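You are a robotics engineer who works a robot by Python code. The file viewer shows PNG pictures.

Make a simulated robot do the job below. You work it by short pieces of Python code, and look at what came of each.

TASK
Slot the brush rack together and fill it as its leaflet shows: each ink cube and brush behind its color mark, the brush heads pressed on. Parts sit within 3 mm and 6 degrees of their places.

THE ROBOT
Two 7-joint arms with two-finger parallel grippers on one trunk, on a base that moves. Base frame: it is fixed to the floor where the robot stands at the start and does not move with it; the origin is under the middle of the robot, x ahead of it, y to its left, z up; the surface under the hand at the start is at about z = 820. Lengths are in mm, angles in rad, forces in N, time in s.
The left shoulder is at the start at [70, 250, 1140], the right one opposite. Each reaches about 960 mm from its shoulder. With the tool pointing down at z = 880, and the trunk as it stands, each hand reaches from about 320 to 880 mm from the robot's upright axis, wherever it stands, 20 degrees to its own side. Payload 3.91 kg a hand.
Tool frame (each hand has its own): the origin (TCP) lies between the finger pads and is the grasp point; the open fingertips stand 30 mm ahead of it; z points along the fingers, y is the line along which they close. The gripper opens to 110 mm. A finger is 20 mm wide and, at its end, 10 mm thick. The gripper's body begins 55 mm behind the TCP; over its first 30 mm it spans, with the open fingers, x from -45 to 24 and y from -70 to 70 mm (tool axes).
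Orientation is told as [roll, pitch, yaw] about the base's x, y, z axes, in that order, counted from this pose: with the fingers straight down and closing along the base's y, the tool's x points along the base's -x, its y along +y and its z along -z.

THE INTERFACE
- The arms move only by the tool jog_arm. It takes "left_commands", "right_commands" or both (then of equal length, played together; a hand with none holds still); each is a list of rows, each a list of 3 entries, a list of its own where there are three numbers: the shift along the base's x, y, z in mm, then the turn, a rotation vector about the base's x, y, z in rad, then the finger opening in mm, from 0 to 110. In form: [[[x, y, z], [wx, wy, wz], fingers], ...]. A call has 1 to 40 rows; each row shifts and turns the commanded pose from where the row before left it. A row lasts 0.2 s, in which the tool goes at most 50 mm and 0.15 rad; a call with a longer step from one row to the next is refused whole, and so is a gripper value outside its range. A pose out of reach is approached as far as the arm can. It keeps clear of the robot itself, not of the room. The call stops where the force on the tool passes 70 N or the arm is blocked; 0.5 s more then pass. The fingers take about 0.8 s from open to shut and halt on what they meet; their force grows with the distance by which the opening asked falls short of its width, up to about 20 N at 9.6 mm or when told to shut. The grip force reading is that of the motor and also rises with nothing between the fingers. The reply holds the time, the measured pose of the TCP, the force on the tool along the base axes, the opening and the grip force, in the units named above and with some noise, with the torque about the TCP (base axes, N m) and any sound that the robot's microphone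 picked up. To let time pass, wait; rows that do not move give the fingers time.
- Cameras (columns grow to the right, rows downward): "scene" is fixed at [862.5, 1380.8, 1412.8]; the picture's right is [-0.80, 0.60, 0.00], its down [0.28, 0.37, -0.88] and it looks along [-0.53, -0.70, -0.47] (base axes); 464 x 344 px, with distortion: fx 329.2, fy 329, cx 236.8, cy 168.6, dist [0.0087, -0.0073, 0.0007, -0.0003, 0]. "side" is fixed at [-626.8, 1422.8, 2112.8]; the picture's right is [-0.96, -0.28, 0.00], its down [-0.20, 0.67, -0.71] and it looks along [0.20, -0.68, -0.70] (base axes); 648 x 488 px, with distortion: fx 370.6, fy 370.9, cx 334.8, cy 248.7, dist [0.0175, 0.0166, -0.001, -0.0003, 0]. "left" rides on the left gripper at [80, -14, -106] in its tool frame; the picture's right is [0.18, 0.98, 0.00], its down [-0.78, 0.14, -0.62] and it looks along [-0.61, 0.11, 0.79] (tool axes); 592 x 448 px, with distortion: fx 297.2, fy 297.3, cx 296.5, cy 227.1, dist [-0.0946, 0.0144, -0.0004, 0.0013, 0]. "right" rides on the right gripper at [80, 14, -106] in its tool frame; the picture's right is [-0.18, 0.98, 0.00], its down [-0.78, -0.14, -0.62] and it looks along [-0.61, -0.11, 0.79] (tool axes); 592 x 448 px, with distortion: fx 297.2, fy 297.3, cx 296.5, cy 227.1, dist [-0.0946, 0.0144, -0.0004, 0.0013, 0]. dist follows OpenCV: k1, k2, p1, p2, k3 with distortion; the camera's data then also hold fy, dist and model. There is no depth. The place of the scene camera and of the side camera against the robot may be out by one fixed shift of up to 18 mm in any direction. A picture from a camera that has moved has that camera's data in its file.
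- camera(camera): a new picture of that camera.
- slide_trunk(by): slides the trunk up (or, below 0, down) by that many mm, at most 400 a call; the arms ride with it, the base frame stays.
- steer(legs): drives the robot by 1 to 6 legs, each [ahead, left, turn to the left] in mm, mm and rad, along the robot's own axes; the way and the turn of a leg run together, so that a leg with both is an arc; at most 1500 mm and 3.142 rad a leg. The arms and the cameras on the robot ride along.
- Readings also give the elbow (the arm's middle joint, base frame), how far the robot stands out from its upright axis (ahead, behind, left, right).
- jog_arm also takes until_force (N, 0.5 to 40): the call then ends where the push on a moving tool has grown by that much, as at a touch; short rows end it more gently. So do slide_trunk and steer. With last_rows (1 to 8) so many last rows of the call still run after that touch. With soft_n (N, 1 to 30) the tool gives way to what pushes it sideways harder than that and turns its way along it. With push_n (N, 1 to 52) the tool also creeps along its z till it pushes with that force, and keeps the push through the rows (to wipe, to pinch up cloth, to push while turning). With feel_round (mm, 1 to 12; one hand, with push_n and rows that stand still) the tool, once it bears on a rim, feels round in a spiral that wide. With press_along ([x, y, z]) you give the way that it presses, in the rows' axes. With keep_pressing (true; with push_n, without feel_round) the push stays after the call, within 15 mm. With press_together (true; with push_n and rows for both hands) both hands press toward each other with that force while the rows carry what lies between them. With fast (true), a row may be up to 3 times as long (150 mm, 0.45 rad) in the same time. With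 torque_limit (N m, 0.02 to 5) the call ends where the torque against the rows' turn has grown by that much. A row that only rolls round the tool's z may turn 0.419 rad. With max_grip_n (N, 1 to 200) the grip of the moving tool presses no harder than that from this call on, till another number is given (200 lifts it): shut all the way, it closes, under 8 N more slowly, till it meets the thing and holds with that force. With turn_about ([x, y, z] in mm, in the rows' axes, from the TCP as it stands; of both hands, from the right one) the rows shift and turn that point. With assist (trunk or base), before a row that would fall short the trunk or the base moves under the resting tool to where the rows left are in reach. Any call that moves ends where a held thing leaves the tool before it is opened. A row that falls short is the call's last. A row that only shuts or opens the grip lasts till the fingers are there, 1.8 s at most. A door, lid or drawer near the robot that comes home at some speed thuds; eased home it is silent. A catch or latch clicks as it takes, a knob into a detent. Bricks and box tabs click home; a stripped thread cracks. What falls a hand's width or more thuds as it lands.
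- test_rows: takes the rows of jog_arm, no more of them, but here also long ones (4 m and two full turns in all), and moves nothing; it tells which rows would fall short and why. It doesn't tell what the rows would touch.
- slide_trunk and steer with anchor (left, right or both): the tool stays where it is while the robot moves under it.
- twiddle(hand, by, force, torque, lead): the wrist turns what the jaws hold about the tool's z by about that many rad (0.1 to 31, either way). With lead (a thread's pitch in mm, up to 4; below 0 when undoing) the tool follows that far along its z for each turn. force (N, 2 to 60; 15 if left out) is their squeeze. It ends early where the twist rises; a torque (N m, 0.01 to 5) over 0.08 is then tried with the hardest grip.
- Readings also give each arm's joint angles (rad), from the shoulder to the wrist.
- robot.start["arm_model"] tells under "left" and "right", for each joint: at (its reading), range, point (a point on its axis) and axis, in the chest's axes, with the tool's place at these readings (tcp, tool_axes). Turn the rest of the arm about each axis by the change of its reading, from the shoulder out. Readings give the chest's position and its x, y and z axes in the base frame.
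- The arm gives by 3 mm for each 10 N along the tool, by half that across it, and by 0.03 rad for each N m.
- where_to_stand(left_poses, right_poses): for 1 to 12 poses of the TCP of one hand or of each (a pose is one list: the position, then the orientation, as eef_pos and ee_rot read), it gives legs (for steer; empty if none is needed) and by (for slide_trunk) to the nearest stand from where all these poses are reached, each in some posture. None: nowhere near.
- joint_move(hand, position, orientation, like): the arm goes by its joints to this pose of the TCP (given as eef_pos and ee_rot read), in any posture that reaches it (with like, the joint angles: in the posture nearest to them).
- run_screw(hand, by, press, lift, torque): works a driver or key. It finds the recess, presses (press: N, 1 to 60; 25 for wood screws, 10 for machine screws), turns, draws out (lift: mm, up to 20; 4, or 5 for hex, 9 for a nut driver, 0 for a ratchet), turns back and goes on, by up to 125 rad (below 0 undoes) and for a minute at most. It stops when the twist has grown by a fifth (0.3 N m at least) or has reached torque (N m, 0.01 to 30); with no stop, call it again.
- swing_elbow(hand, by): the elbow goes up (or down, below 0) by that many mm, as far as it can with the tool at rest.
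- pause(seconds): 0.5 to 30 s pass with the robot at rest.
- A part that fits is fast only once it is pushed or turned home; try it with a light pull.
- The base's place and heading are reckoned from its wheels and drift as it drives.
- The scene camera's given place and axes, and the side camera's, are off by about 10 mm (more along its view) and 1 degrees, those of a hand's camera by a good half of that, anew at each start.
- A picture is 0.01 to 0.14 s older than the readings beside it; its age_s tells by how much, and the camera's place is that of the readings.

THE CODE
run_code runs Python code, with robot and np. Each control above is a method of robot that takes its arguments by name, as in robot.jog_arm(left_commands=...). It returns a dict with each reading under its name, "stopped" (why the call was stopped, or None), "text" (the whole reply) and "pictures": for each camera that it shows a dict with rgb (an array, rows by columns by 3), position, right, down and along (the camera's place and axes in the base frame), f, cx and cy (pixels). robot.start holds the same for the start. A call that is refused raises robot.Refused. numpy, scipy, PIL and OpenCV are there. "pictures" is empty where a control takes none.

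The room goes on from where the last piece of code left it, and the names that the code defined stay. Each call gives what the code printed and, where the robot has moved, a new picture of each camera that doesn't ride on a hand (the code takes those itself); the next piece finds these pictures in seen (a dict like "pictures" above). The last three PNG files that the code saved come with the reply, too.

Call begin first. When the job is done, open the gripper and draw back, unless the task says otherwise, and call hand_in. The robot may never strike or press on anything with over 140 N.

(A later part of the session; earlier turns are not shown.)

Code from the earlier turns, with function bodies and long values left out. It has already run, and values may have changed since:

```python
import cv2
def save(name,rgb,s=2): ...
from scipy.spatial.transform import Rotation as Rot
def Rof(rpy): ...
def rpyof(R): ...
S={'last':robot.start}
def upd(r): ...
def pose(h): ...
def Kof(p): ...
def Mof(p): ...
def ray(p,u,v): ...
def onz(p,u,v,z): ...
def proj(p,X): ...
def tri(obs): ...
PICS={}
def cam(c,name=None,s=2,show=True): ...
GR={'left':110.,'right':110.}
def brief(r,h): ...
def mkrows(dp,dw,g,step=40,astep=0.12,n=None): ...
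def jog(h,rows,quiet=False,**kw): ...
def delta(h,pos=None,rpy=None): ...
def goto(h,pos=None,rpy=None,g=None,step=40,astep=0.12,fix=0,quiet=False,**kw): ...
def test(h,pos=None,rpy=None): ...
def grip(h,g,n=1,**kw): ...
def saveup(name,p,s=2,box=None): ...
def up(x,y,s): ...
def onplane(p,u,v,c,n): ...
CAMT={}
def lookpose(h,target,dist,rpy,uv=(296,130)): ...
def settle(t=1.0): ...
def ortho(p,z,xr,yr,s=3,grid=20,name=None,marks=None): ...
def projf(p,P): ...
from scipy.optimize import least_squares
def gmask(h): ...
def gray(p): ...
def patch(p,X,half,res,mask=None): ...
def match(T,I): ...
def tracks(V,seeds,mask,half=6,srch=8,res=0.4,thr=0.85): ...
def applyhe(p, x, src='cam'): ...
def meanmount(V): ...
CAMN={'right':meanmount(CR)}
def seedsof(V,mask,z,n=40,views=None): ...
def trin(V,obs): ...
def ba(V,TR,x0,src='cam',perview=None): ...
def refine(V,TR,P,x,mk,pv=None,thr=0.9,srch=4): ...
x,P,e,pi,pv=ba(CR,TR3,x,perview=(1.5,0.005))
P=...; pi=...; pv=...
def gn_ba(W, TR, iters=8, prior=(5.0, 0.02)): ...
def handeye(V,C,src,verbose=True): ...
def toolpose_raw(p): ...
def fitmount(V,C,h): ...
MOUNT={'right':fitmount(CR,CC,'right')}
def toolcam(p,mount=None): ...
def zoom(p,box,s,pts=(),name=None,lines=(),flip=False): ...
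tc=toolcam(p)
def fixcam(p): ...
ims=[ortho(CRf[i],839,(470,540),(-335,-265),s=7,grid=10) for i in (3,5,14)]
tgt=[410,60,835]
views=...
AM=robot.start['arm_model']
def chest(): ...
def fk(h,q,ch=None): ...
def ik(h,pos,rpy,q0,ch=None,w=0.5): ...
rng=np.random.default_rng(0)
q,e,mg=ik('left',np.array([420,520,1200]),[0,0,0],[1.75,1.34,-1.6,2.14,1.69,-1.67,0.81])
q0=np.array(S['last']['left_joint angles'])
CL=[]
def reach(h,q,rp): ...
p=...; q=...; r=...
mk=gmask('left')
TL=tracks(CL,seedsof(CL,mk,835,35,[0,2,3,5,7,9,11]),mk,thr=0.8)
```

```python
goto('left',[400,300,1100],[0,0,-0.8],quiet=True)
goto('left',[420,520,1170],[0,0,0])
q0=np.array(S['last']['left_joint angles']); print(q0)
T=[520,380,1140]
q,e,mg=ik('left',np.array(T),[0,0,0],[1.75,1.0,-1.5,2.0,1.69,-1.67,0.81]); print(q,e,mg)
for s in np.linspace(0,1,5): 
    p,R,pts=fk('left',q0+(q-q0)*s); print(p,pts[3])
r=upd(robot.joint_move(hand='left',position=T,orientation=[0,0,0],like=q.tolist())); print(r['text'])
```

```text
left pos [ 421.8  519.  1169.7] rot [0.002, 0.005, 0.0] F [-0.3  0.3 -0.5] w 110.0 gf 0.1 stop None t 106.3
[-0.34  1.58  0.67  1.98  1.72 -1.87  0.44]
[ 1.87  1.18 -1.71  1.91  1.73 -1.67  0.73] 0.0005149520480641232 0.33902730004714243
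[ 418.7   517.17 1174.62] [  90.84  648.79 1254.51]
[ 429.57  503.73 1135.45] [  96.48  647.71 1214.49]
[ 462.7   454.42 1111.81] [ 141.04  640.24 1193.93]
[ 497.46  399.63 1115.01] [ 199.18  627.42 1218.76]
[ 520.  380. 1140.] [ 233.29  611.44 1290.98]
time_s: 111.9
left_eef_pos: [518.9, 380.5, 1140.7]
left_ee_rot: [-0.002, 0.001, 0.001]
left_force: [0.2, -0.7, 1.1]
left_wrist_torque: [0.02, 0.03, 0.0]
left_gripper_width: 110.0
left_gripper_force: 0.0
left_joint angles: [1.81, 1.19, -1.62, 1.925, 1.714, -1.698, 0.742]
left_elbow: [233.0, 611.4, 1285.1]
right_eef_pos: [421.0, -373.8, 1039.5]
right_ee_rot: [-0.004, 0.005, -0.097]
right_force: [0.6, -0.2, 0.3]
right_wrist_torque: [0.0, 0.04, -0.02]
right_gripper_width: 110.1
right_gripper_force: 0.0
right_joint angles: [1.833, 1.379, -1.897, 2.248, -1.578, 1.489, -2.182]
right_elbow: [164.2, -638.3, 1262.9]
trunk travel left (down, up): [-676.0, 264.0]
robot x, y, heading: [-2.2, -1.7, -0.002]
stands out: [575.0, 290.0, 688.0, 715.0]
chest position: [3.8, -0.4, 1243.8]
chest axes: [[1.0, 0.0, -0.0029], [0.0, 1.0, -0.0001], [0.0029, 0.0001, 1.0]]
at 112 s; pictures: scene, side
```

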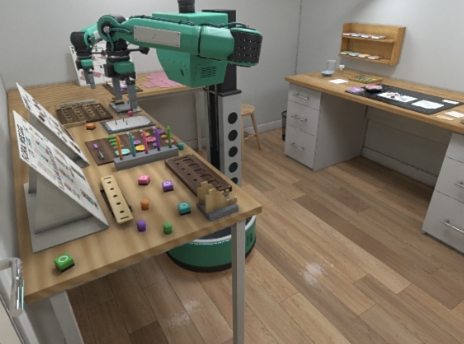

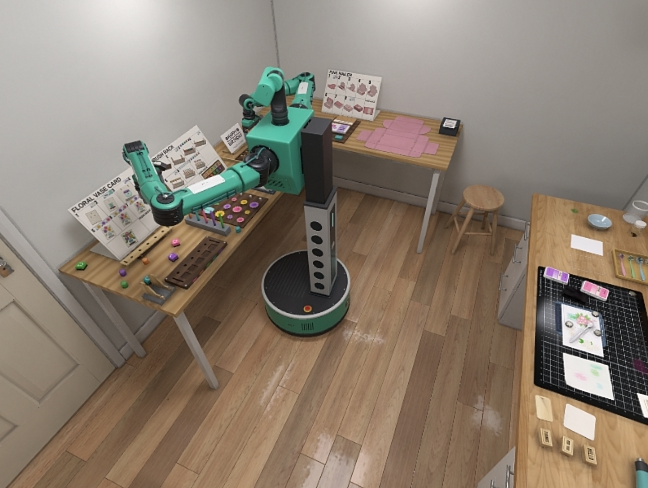

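```python
CL=[]
goto('left',[430,200,1100],[0,0,0],quiet=True)
for i,v in enumerate(views):
    q=lookpose('left',tgt,v[3],v[:3],(296,120))
    if not reach('left',q,v[:3]): continue
    r=goto('left',q,v[:3],quiet=True)
    if r['stopped']: break
    settle(1.5); p=cam('left','cl%d'%i,show=False); CL.append(p)
CAMN['left']=meanmount(CL)
mk=gmask('left'); print(len(CL),S['last']['left_joint angles'])
TL=tracks(CL,seedsof(CL,mk,835,35,range(0,len(CL),2)),mk,thr=0.8); print(len(TL))
x,P,e,pi,pv=ba(CL,TL,np.zeros(6),perview=(1.5,0.005))
for k in range(2):
    good=[i for i in range(len(TL)) if np.median(e[pi==i])<0.6]
    TL=refine(CL,[TL[i] for i in good],P[good],x,mk,pv,thr=0.92,srch=3)
    x,P,e,pi,pv=ba(CL,TL,x,perview=(1.5,0.005))
TL=[TL[i] for i in range(len(TL)) if np.median(e[pi==i])<0.35]
CCL,PPL=gn_ba([applyhe(p,x) for p in CL],TL)
MOUNT['left']=fitmount(CL,CCL,'left'); print(MOUNT['left'][0])
p=PICS['s4']; tc=toolcam(p); ims=[]
for y,box in((-55,(120,140,220,240)),(55,(360,170,460,270))):
    L=projf(tc,np.array([[10,y,-10],[10,y,30],[-10,y,30],[-10,y,-10]],float))
    ims.append(zoom(p,box,7,lines=[L]))
save('m',np.hstack(ims),1)
```

```text
14 [2.18, 0.328, -2.154, 2.276, 1.838, -0.955, 1.585]
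177
cam n 177 1934 median px 0.069 he [ 1.78 -2.59 -2.56] [-0.0122, 0.0094, -0.0011]
cam n 175 2087 median px 0.074 he [ 1.43 -2.36 -3.01] [-0.0125, 0.0109, -0.0018]
cam n 175 2089 median px 0.074 he [ 1.43 -2.36 -3.01] [-0.0125, 0.0109, -0.0018]
median px 0.07215703186763481 [155, 153, 163, 142, 152, 152, 145, 142, 151, 138, 156, 126, 159, 155]
dt [ 4.65  0.83 -3.07] [-0.0125, 0.0101, -0.0007] sd [0.49 0.22 1.58] scale 0.0083 res [0.38 0.5  0.6  0.32 0.29 0.2 ] world [-0.24  0.27  2.13] [-0.09 -0.13 -1.35]
[  83.88  -14.03 -109.1 ]
at 161 s; pictures: scene, side, m.png
```

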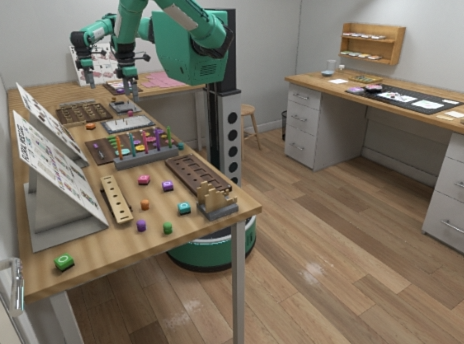

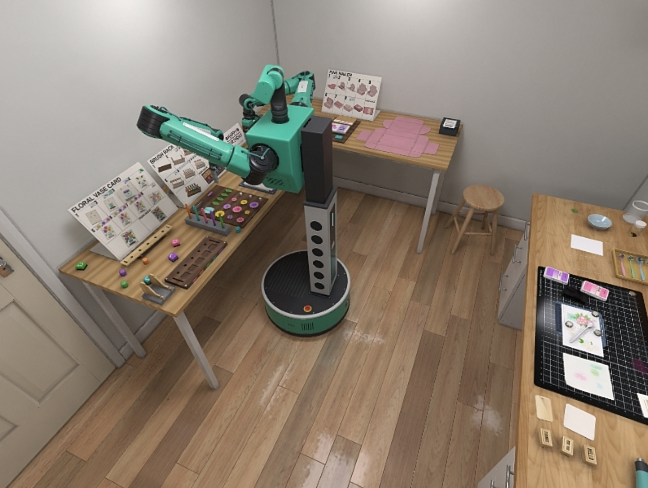

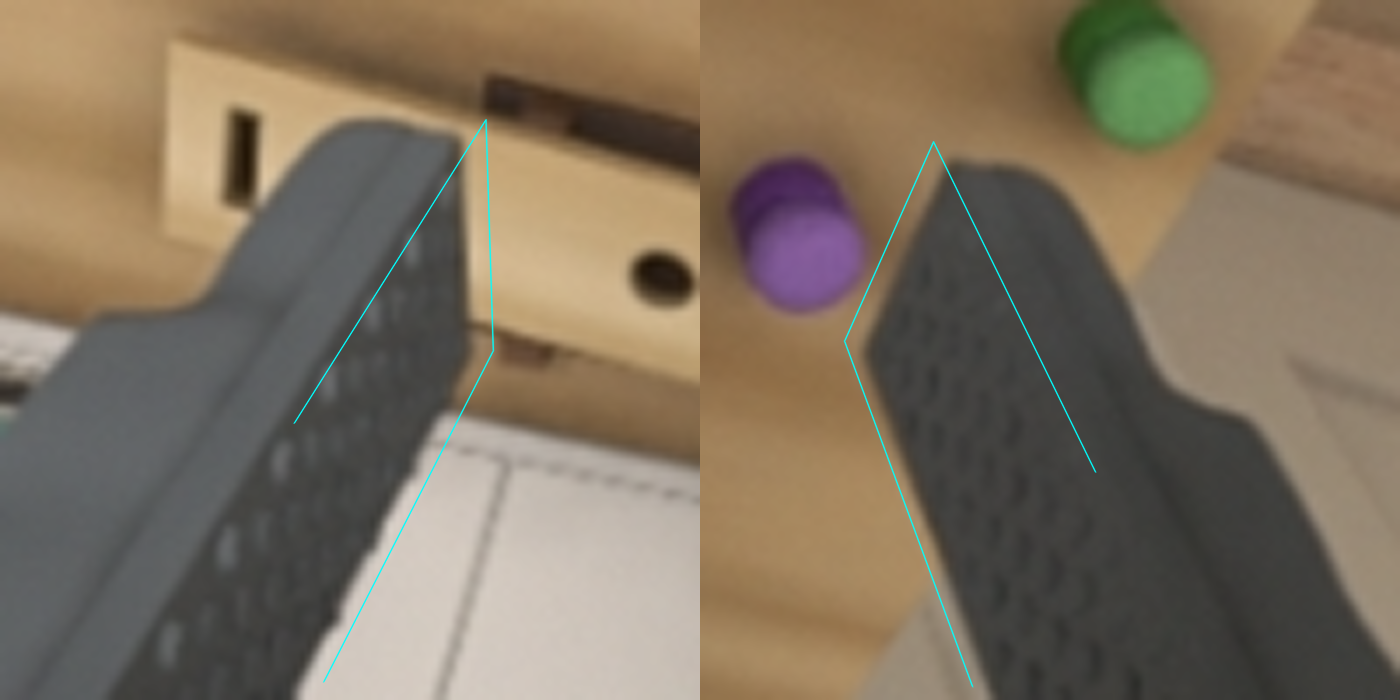

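```python
goto('left',[560,400,1120],[0,-0.5,0],quiet=True)
goto('right',[480,-200,1100],[0,0,0],quiet=True); goto('right',[600,-100,1090],[0,-0.4,0],quiet=True)
FP={'left':[],'right':[]}
for g in (100,60,20):
    z=[[[0,0,0],[0,0,0],g]]*2
    upd(robot.jog_arm(left_commands=z,right_commands=z)); GR['left']=GR['right']=g; r=settle(1.0)
    for h in FP:
        p=cam(h,'f',show=False); p['w']=r[h+'_gripper_width']; FP[h].append(p)
for h in FP:
    rows=[]
    for sy in(-1,1):
        ims=[]
        for p in FP[h]:
            y=sy*p['w']/2; L=projf(toolcam(p),np.array([[10,y,10],[10,y,30],[-10,y,30],[-10,y,10]],float)); c=L[1:3].mean(0)
            ims.append(zoom(p,(int(c[0])-30,int(c[1])-30,int(c[0])+30,int(c[1])+30),8,lines=[L]))
        rows.append(np.hstack(ims))
    save('f'+h,np.vstack(rows),1); print([p['w'] for p in FP[h]])
```

```text
[99.8, 59.8, 20.0]
[100.1, 60.3, 20.2]
at 173 s; pictures: scene, side, fleft.png, fright.png
```

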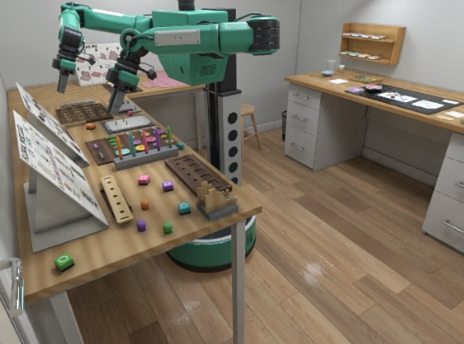

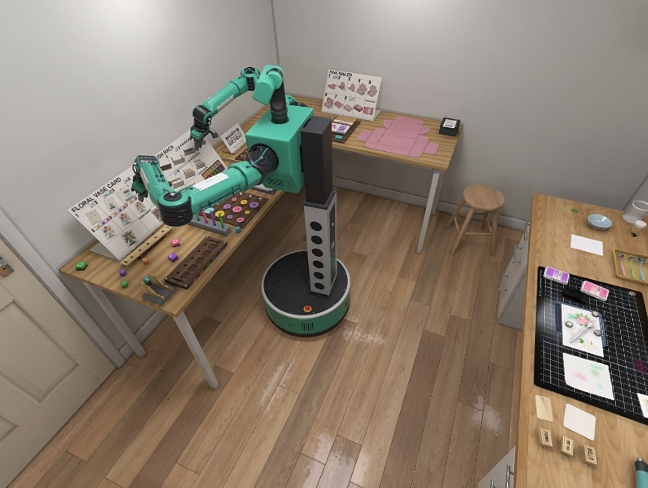

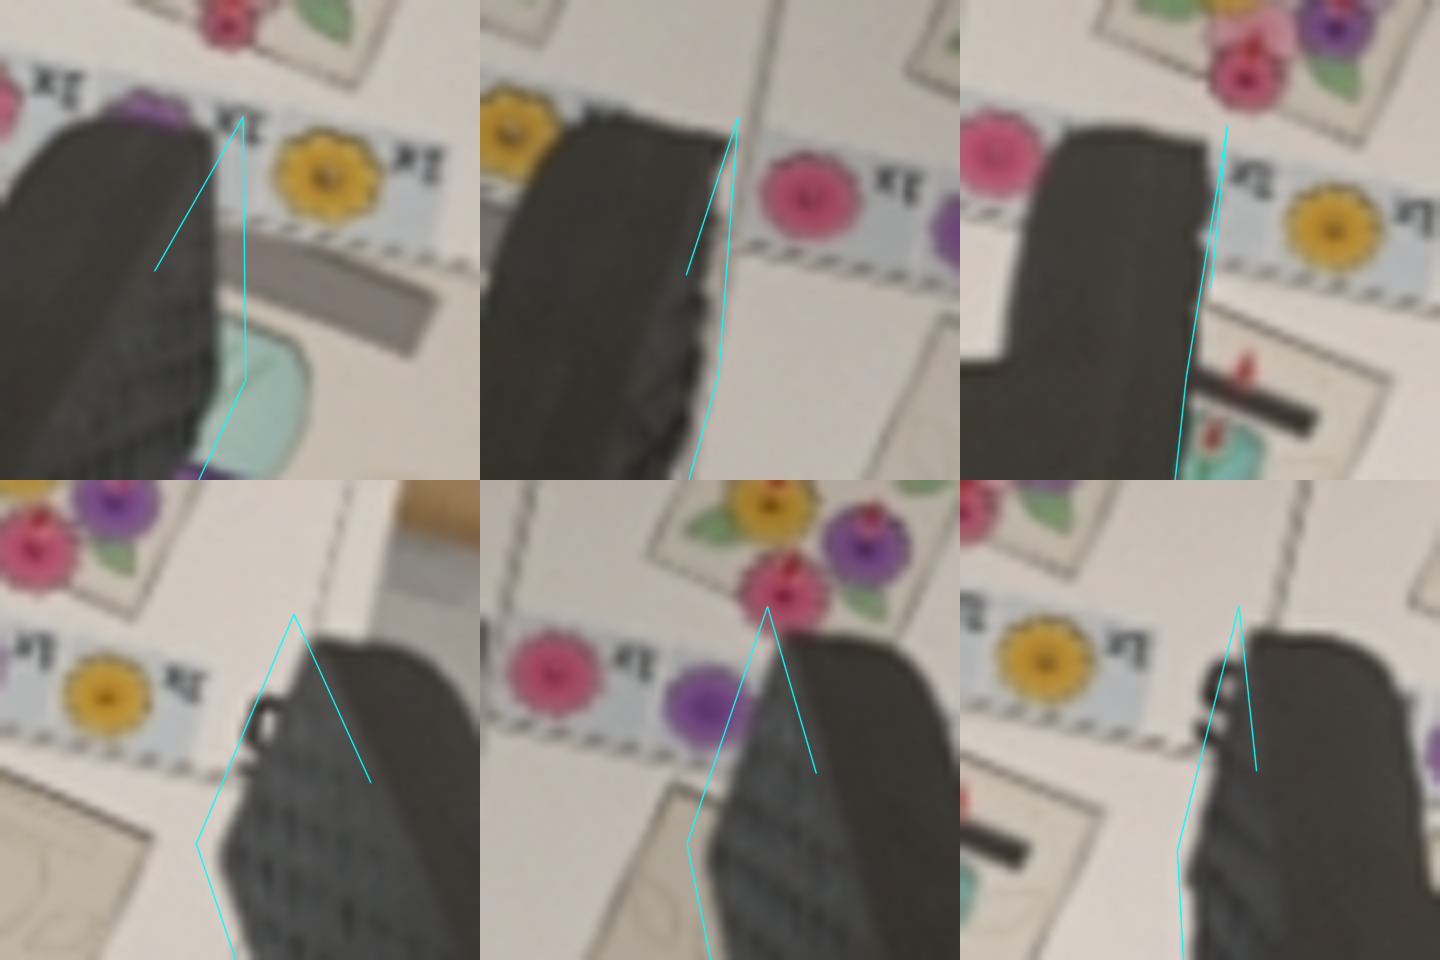

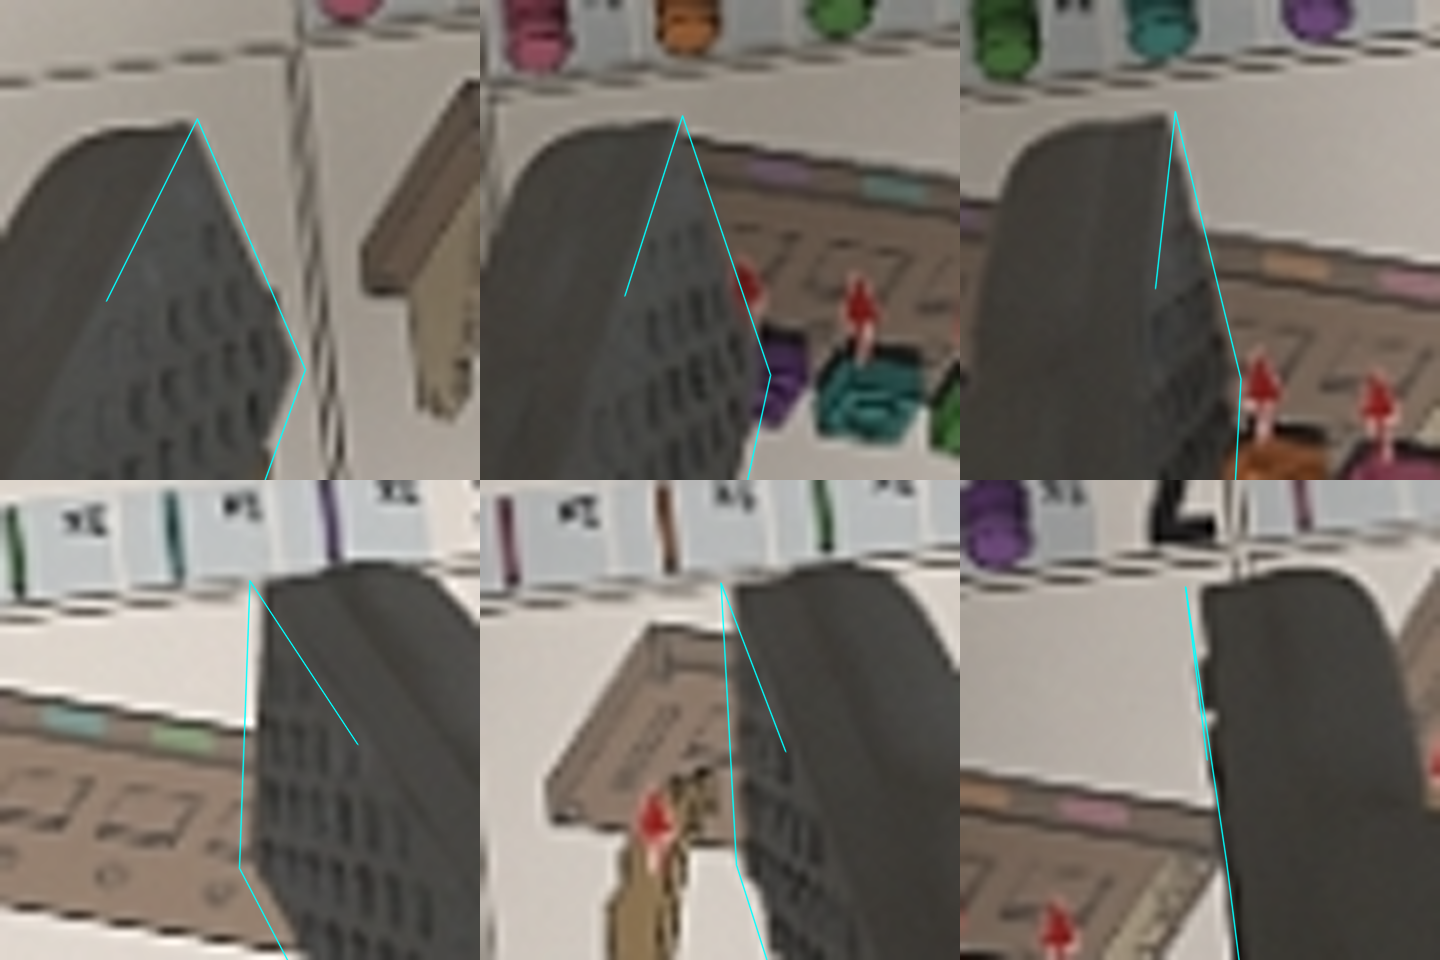

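```python
def cornerobs(h,tab):
    out=[]
    for (sy,k,sx),(X,Y) in tab.items():
        p=FP[h][k]; y=sy*p['w']/2; L=projf(toolcam(p),np.array([[10,y,30],[-10,y,30]],float)); c=L.mean(0)
        out.append((sx,sy,p['w'],int(c[0])-30+(X-480*k+.5)/8-.5,int(c[1])-30+(Y-480*(sy>0)+.5)/8-.5))
    return out
OB={'left':cornerobs('left',{(-1,0,1):(213,135),(-1,0,-1):(221,385),(-1,2,1):(1207,143),(1,0,1):(312,638),(1,0,-1):(219,858),(1,1,1):(783,632),(1,1,-1):(706,858),(1,2,1):(1253,631)})+[(1,-1,110,185.2,158.8),(-1,-1,110,186.4,190.2),(1,1,110,394.5,192.6),(-1,1,110,383.2,220.2)],
 'right':cornerobs('right',{(-1,0,1):(191,123),(-1,0,-1):(297,366),(-1,1,1):(676,120),(-1,2,1):(1167,115),(1,0,1):(266,584),(1,0,-1):(254,858),(1,1,1):(733,587),(1,2,1):(1201,590)})+[(1,-1,110,187.6,188.5),(-1,-1,110,200.9,218.4),(1,1,110,411.9,153.1),(-1,1,110,409.5,187.1)]}
def f(x):
    out=[]
    for i,h in enumerate(OB):
        tc=toolcam(FP[h][0],(MOUNT[h][0]+x[3*i:3*i+3],MOUNT[h][1]))
        for sx,sy,w,u,v in OB[h]: out+=list((projf(tc,np.array([sx*(10+x[6]),sy*(w/2+x[7]),30]))[0]-[u,v])/0.4)
        out+=list(x[3*i:3*i+3]/[0.4,0.2,1.3])
    return np.array(out)
s=least_squares(f,np.zeros(8)); print(s.x,s.fun.std())
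MOUNT0=dict(MOUNT)
for i,h in enumerate(OB): MOUNT[h]=(MOUNT0[h][0]+s.x[3*i:3*i+3],MOUNT0[h][1]); print(h,MOUNT[h][0]); CAMT[h]=MOUNT[h]
def look(h,name='v',t=1.0):
    if t: settle(t)
    p=fixcam(cam(h,name,show=False)); p['w']=S['last'][h+'_gripper_width']; PICS[name]=p; return p
goto('left',[380,620,1180],[0,0,0],g=60,quiet=True)
goto('right',[450,-250,1080],[0,0,0],g=50,quiet=True)
rp=[0,0,-1.62]
if reach('right',[262,-344,960],rp):
    goto('right',[262,-344,960],rp); p=look('right'); print(p['T'],S['last']['right_joint angles'])
    saveup('v',p,2); ortho(p,846,(220,290),(-380,-310),s=7,grid=10,name='o')
```

```text
[-0.26  0.16  2.52  0.25 -0.11 -0.71 -0.48  0.93] 0.6726483675079185
left [  83.62  -13.87 -106.58]
right [ 76.48  11.45 -99.51]
right hand would fall short: row 9, 10, 11, 12, 13, 14 (row 9: joint 4 at its end (1 is at the shoulder); short by 9.0 mm and 0.052 rad; the last pose is in reach with the trunk moved by 100.0 mm; with assist the robot looks for a place from which the rows are in reach)
at 177 s; pictures: scene, side
```

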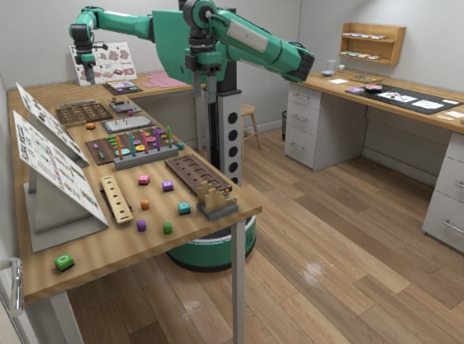

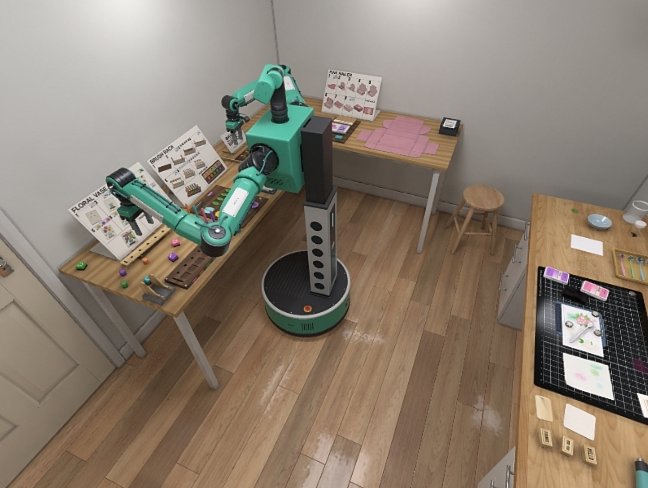

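```python
r=upd(robot.steer(legs=[[0,170,0]])); print(r['stopped'],r['robot x, y, heading'],r['right_eef_pos'])
rp=[0,0,-1.62]
goto('right',[400,-330,1050],[0,0,-0.8],quiet=True)
if reach('right',[258,-344,940],rp):
    goto('right',[258,-344,940],rp); p=look('right'); print(p['T'],S['last']['right_joint angles'])
    saveup('v',p,2); ortho(p,846,(220,290),(-380,-310),s=7,grid=10,name='o')
```

```text
None [0.1, 171.4, -0.003] [447.6, -75.9, 1079.5]
right pos [ 258.1 -342.   940.9] rot [-0.003, -0.006, -1.62] F [-1.1 -0.2 -1. ] w 50.0 gf 0.0 stop None t 183.2
[ 257.76 -341.53  941.98] [1.766, 2.039, -2.098, 2.325, -1.887, 1.382, -1.182]
at 184 s; pictures: scene, side, v.png, o.png
```

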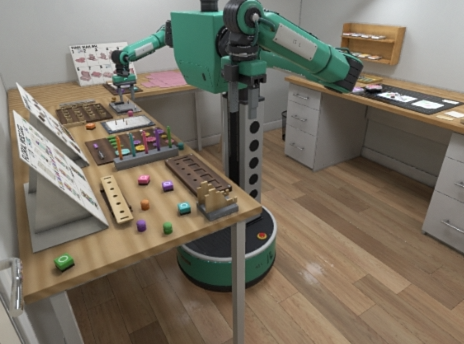

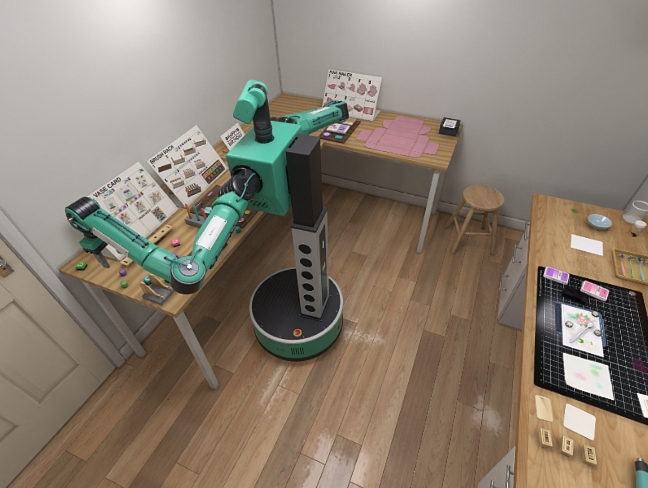

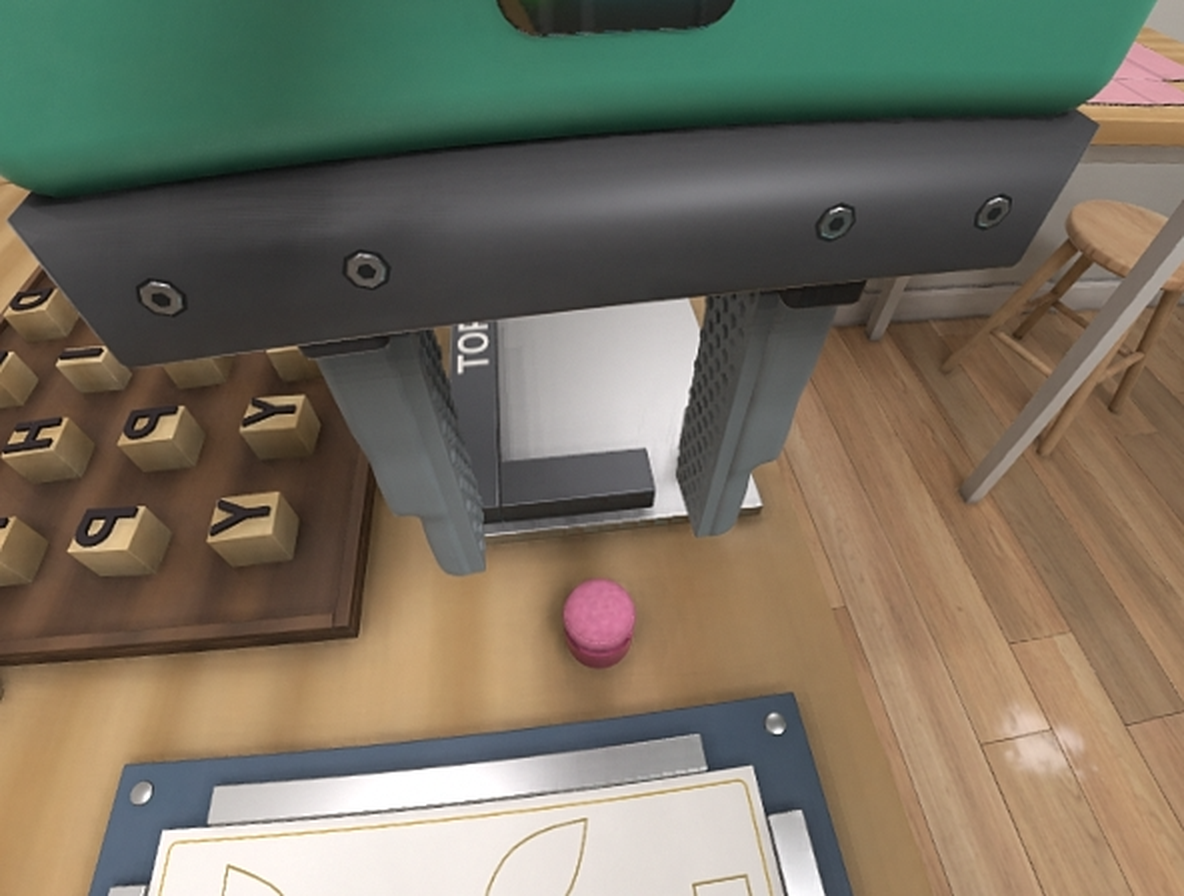

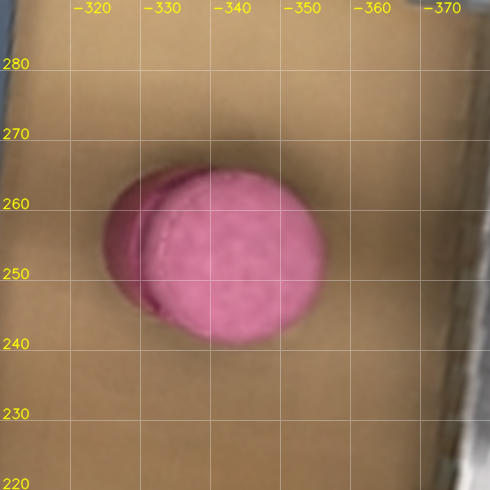

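```python
Z3=[0,0,0]
def rel(h,dp,dw=Z3,g=None,step=40,n=None,**kw):
    return jog(h,mkrows(dp,dw,GR[h] if g is None else g,step,n=n),**kw)
def down(h,dist,f=3,step=1.0,**kw):
    return rel(h,[0,0,-dist],step=step,until_force=f,**kw)
goto('right',[253.5,-344,875],rp,step=20); p=look('right'); print(p['T'],rpyof(p['R'])*1000)
r=down('right',32,3); print(r['text'].split('\n')[0])
r=settle(); print(r['right_eef_pos'],r['right_mean force'])
p=look('right'); print(p['T']); saveup('v',p,2)
```

```text
right pos [ 254.3 -345.8  872.3] rot [0.001, 0.0, -1.619] F [ 0.4  0.3 -0.4] w 50.0 gf 0.0 stop None t 185.9
[ 254.81 -345.33  872.42] [    1.97    -0.05 -1619.45]
right pos [ 254.4 -345.4  850. ] rot [0.001, 0.0, -1.619] F [-0.6 -0.3 -0.1] w 50.0 gf 0.2 stop stopped in row 25 (right hand): the force on the tool changed by as much as was asked; the commanded pose now lies on the row's line, as far along as the tool got t 192.4
time_s: 192.4
[254.4, -345.4, 850.0] [-0.31, 0.01, 0.74]
[ 254.9  -345.3   849.82]
at 194 s; pictures: scene, side, v.png
```

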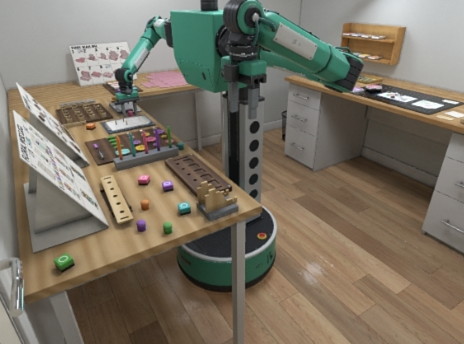

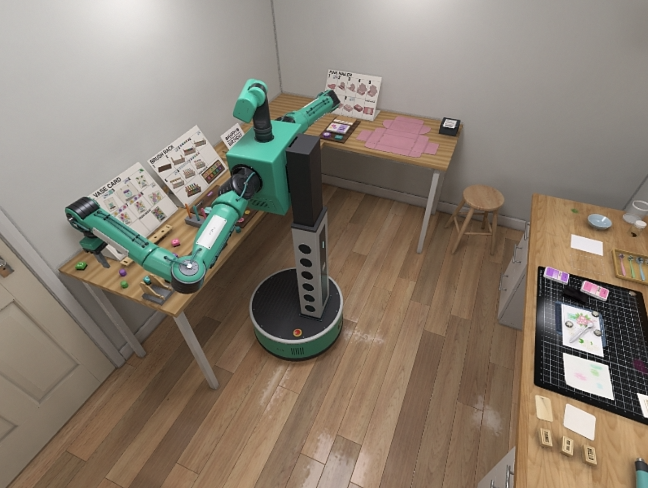

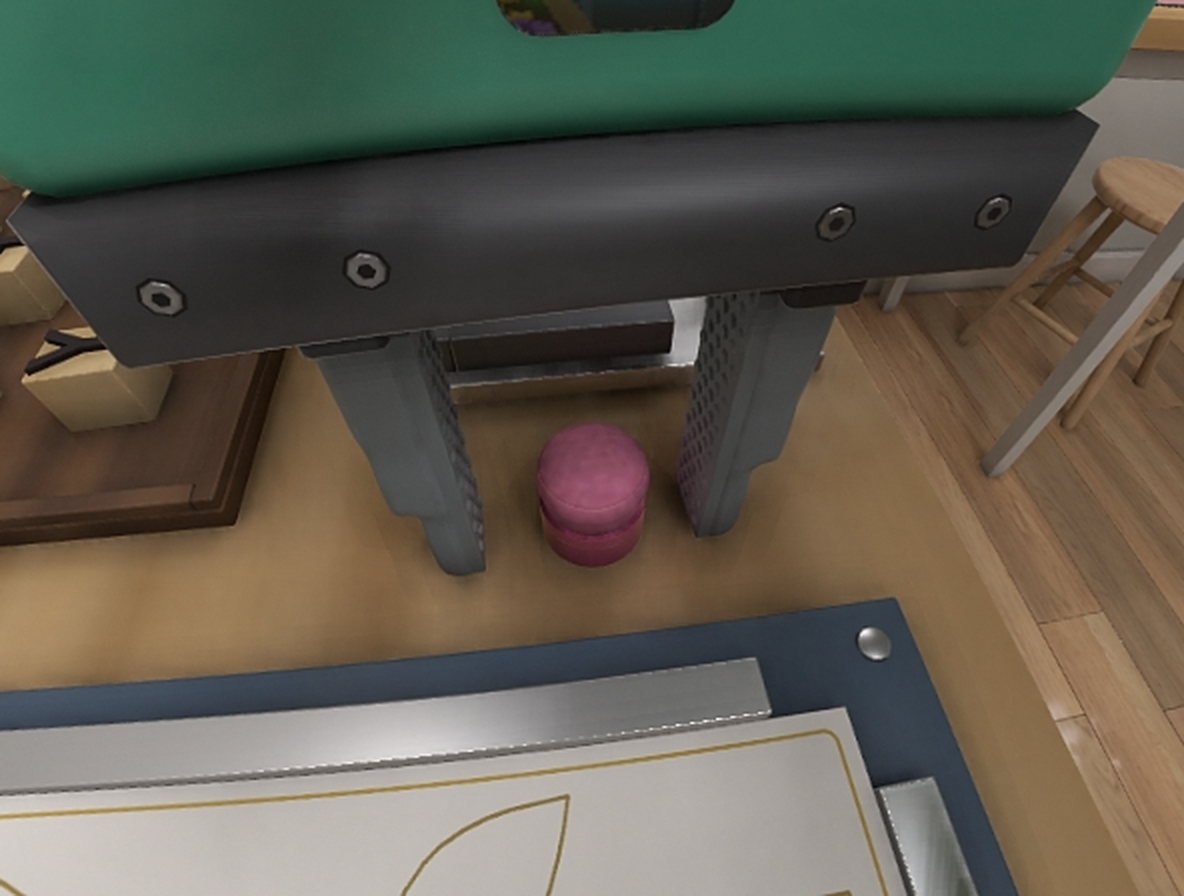

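```python
rel('right',[-1.2,1.0,3.5]); grip('right',0,max_grip_n=10); grip('right',0,2)
rel('right',[0,0,30],step=10); p=look('right'); saveup('v',p,2)
goto('right',[300,-344,1000],rp,quiet=True)
goto('right',[470,-200,1080],[0,0,-0.8],quiet=True)
if reach('right',[500,310,1080],[0,0,0]):
    goto('right',[500,310,1080],[0,0,0]); p=look('right'); saveup('v2',p,2)
    reach('right',[520,315,853],[0,0,0]); print(S['last']['right_joint angles'],S['last']['right_elbow'])
```

```text
right pos [ 253.  -344.7  853.3] rot [0.002, 0.0, -1.619] F [ 0.9  0.2 -0.8] w 50.0 gf 0.0 stop None t 195.6
right pos [ 253.2 -344.3  853.4] rot [0.001, 0.001, -1.619] F [ 0.2 -0.1  1.5] w 24.7 gf 8.6 stop None t 197.2
right pos [ 253.1 -344.3  853.4] rot [0.001, 0.001, -1.619] F [-0.1  0.3  1. ] w 24.6 gf 8.9 stop None t 197.7
right pos [ 252.  -346.6  883.3] rot [-0.001, 0.001, -1.619] F [0.5 0.3 0. ] w 24.6 gf 8.9 stop None t 198.9
right pos [ 496.9  308.7 1079.6] rot [0.003, 0.001, -0.003] F [-0.5 -1.2  0.6] w 24.6 gf 8.8 stop None t 206.4
[1.651, 0.01, -1.607, 1.567, -1.492, 1.532, -1.583] [468.8, -60.2, 1283.3]
at 207 s; pictures: scene, side, v.png, v2.png
```

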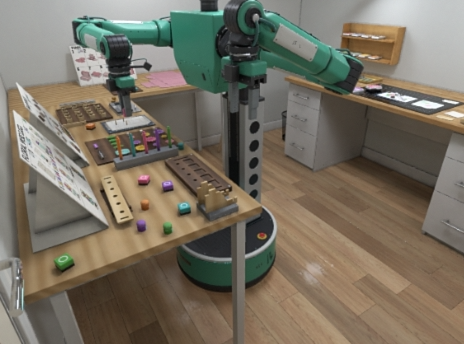

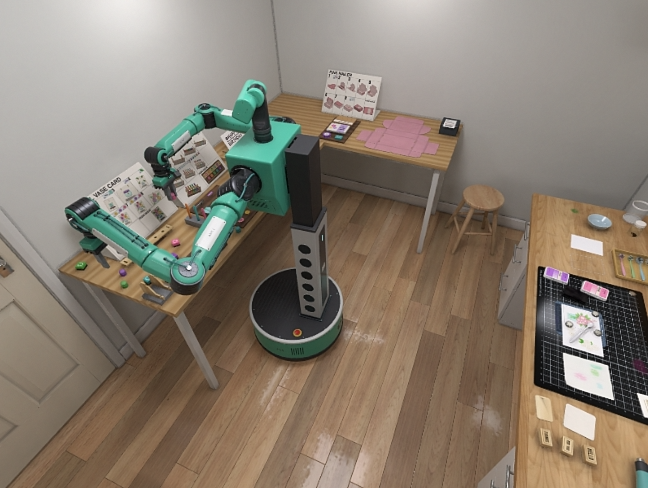

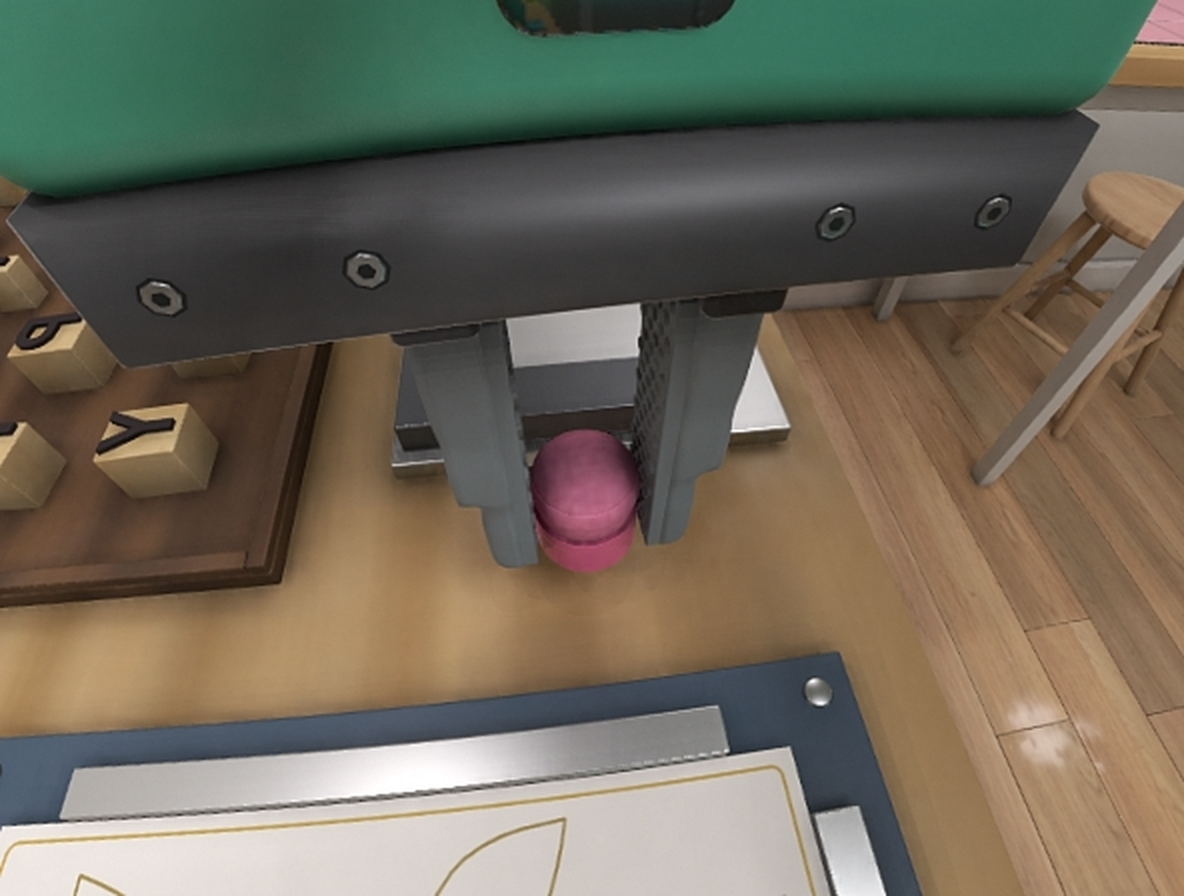

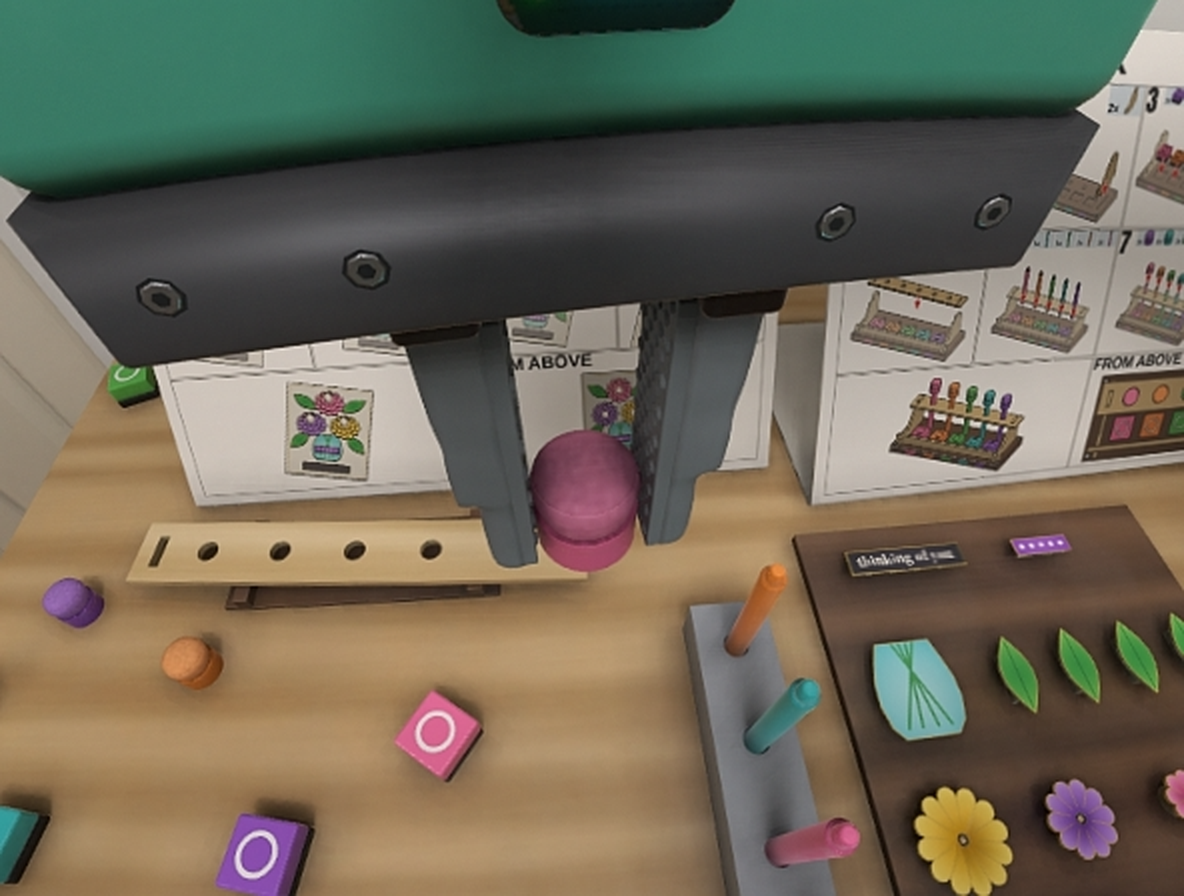

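```python
p=PICS['v2']; s5=fixcam(PICS['s5'])
print('orange top',tri([(p,*up(772,574,2)),(s5,591-922/2.5,309-163/2.5)]))
rp=[0,0,-1.57]
goto('right',[515,315,1060],rp,quiet=True)
if reach('right',[520,315,853],rp):
    goto('right',[520,315,930],rp,quiet=True); goto('right',[520,315,865],rp,step=15)
    r=down('right',20,3)
    if r['stopped']:
        grip('right',45,2); rel('right',[0,0,100],step=25); p=look('right'); saveup('v',p,2)
        goto('right',[500,300,1070],rp,quiet=True)
```

```text
Traceback (most recent call last):
  File "code29", line 2, in <module>
    p=PICS['v2']; s5=fixcam(PICS['s5'])
      ~~~~^^^^^^
KeyError: 'v2'
at 207 s; pictures: none, as the robot has not moved
```

```python
p=PICS['v']; s5=fixcam(PICS['s5'])
print('orange top',tri([(p,*up(772,574,2)),(s5,591-922/2.5,309-163/2.5)]))
rp=[0,0,-1.57]
goto('right',[515,315,1060],rp,quiet=True)
if reach('right',[520,315,853],rp):
    goto('right',[520,315,930],rp,quiet=True); goto('right',[520,315,865],rp,step=15)
    r=down('right',20,3)
    if r['stopped']:
        grip('right',45,2); rel('right',[0,0,100],step=25); p=look('right'); saveup('v',p,2)
        goto('right',[500,300,1070],rp,quiet=True)
```

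```text
orange top (array([520.97, 224.25, 938.76]), [0.03, 0.03])
right pos [519.1 311.9 867.3] rot [-0.001, 0.003, -1.572] F [ 0.3 -0.1 -0.1] w 24.6 gf 9.3 stop None t 214.1
right pos [518.7 313.8 853.7] rot [0.004, -0.003, -1.572] F [-0.2  1.7  1. ] w 24.6 gf 9.3 stop stopped in row 17 (right hand): the force on the tool changed by as much as was asked; the commanded pose now lies on the row's line, as far along as the tool got t 217.9
right pos [518.8 314.  852.3] rot [0.002, -0.003, -1.572] F [-0.7  0.  -0.3] w 44.9 gf 0.0 stop None t 219.5
right pos [518.3 313.4 952.9] rot [0.004, -0.003, -1.572] F [0.5 0.5 0.3] w 44.9 gf 0.2 stop None t 220.8
at 223 s; pictures: scene, side, v.png
```

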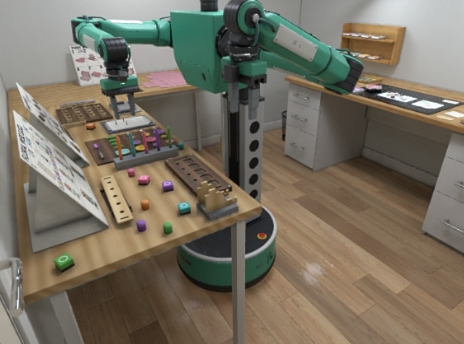

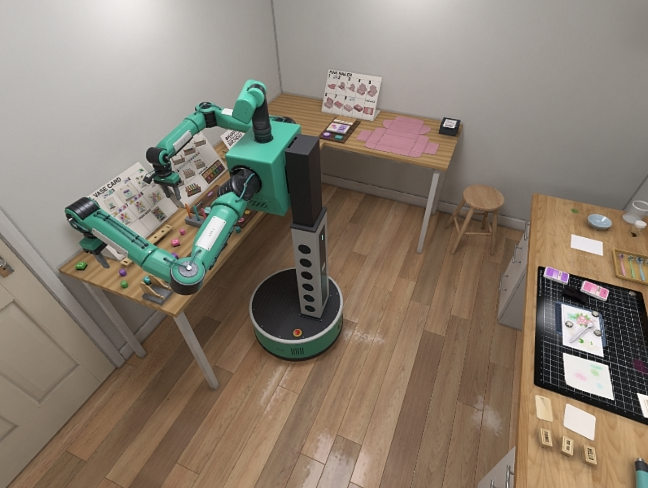

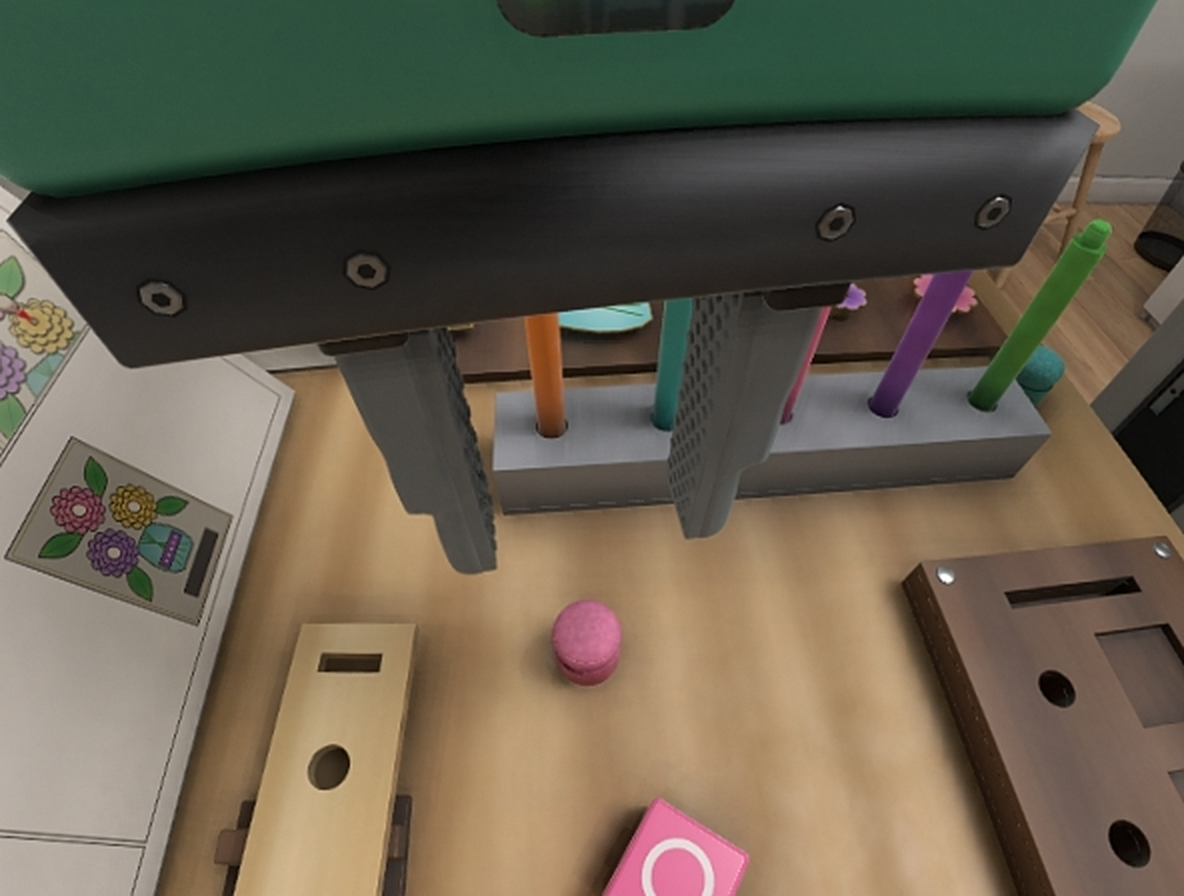

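```python
def orthoraw(p,c,z,half,res=0.2):
    g=np.arange(-half,half+1e-6,res); A,B=np.meshgrid(g,g,indexing='ij')
    uv=projf(p,np.stack([c[0]+A,c[1]+B,np.full_like(A,z)],-1).reshape(-1,3)).reshape(A.shape+(2,)).astype(np.float32)
    return cv2.remap(p['rgb'].astype(np.float32),uv[...,0],uv[...,1],cv2.INTER_CUBIC),A,B
def findcube(p,c,z=844,srch=12):
    res=0.25; im,A,B=orthoraw(p,c,z,13+srch,res); w=im.min(2)
    g=np.arange(-13,13.01,res); rr=np.hypot(*np.meshgrid(g,g)); T=np.exp(-((rr-9.2)/1.5)**2).astype(np.float32)
    m=match(T,w)
    if m is None: return None
    c=np.array(c[:2])+m[0]*res
    im,A,B=orthoraw(p,c,z,24,res); im=cv2.GaussianBlur(im,(0,0),2)
    gx=cv2.Sobel(im,-1,0,1); gy=cv2.Sobel(im,-1,1,0); rr=np.hypot(A,B)
    zc=(gx+1j*gy); mag=np.abs(zc); an=np.angle(zc); ok=((rr>13)&(rr<23))[...,None]
    th=np.angle((ok*mag**2*np.exp(4j*an)).sum())/4
    for it in range(4):
        a=A*np.cos(th)+B*np.sin(th); b=-A*np.sin(th)+B*np.cos(th)
        ok=((abs(np.maximum(abs(a),abs(b))-16)<2)&(np.minimum(abs(a),abs(b))<13))[...,None]
        d=(an-th+np.pi/4)%(np.pi/2)-np.pi/4; wt=ok*mag**2*np.exp(-(d/0.25)**2); th+=(wt*d).sum()/wt.sum()
    return c,th,m[1]
goto('right',[480,-150,1060],[0,0,-0.84],g=56,quiet=True)
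goto('right',[486,-278,960],[0,0,-0.84]); p1=look('right','a')
goto('right',[486,-278,895],[0,0,-0.84]); p2=look('right','b')
for z in (842,844,846): print(z,findcube(p1,[486,-278],z),findcube(p2,[486,-278],z))
saveup('v',p2,2)
```

```text
right pos [ 485.1 -280.1  959.8] rot [0.002, 0.001, -0.84] F [1.2 0.6 0.2] w 55.6 gf 0.1 stop None t 227.8
right pos [ 486.  -277.3  893. ] rot [-0.009, -0.001, -0.842] F [-0.5  0.4 -0.3] w 55.6 gf 0.0 stop None t 229.7
842 (array([ 487.02, -279.95]), np.float32(0.69770265), np.float32(0.9858425)) (array([ 486.33, -280.09]), np.float32(0.70530283), np.float32(0.967003))
844 (array([ 486.62, -279.36]), np.float32(0.6977692), np.float32(0.9838567)) (array([ 485.77, -279.21]), np.float32(0.70527273), np.float32(0.97500944))
846 (array([ 486.22, -278.77]), np.float32(0.69769895), np.float32(0.9851345)) (array([ 485.22, -278.33]), np.float32(0.70519817), np.float32(0.96942914))
at 231 s; pictures: scene, side, v.png
```

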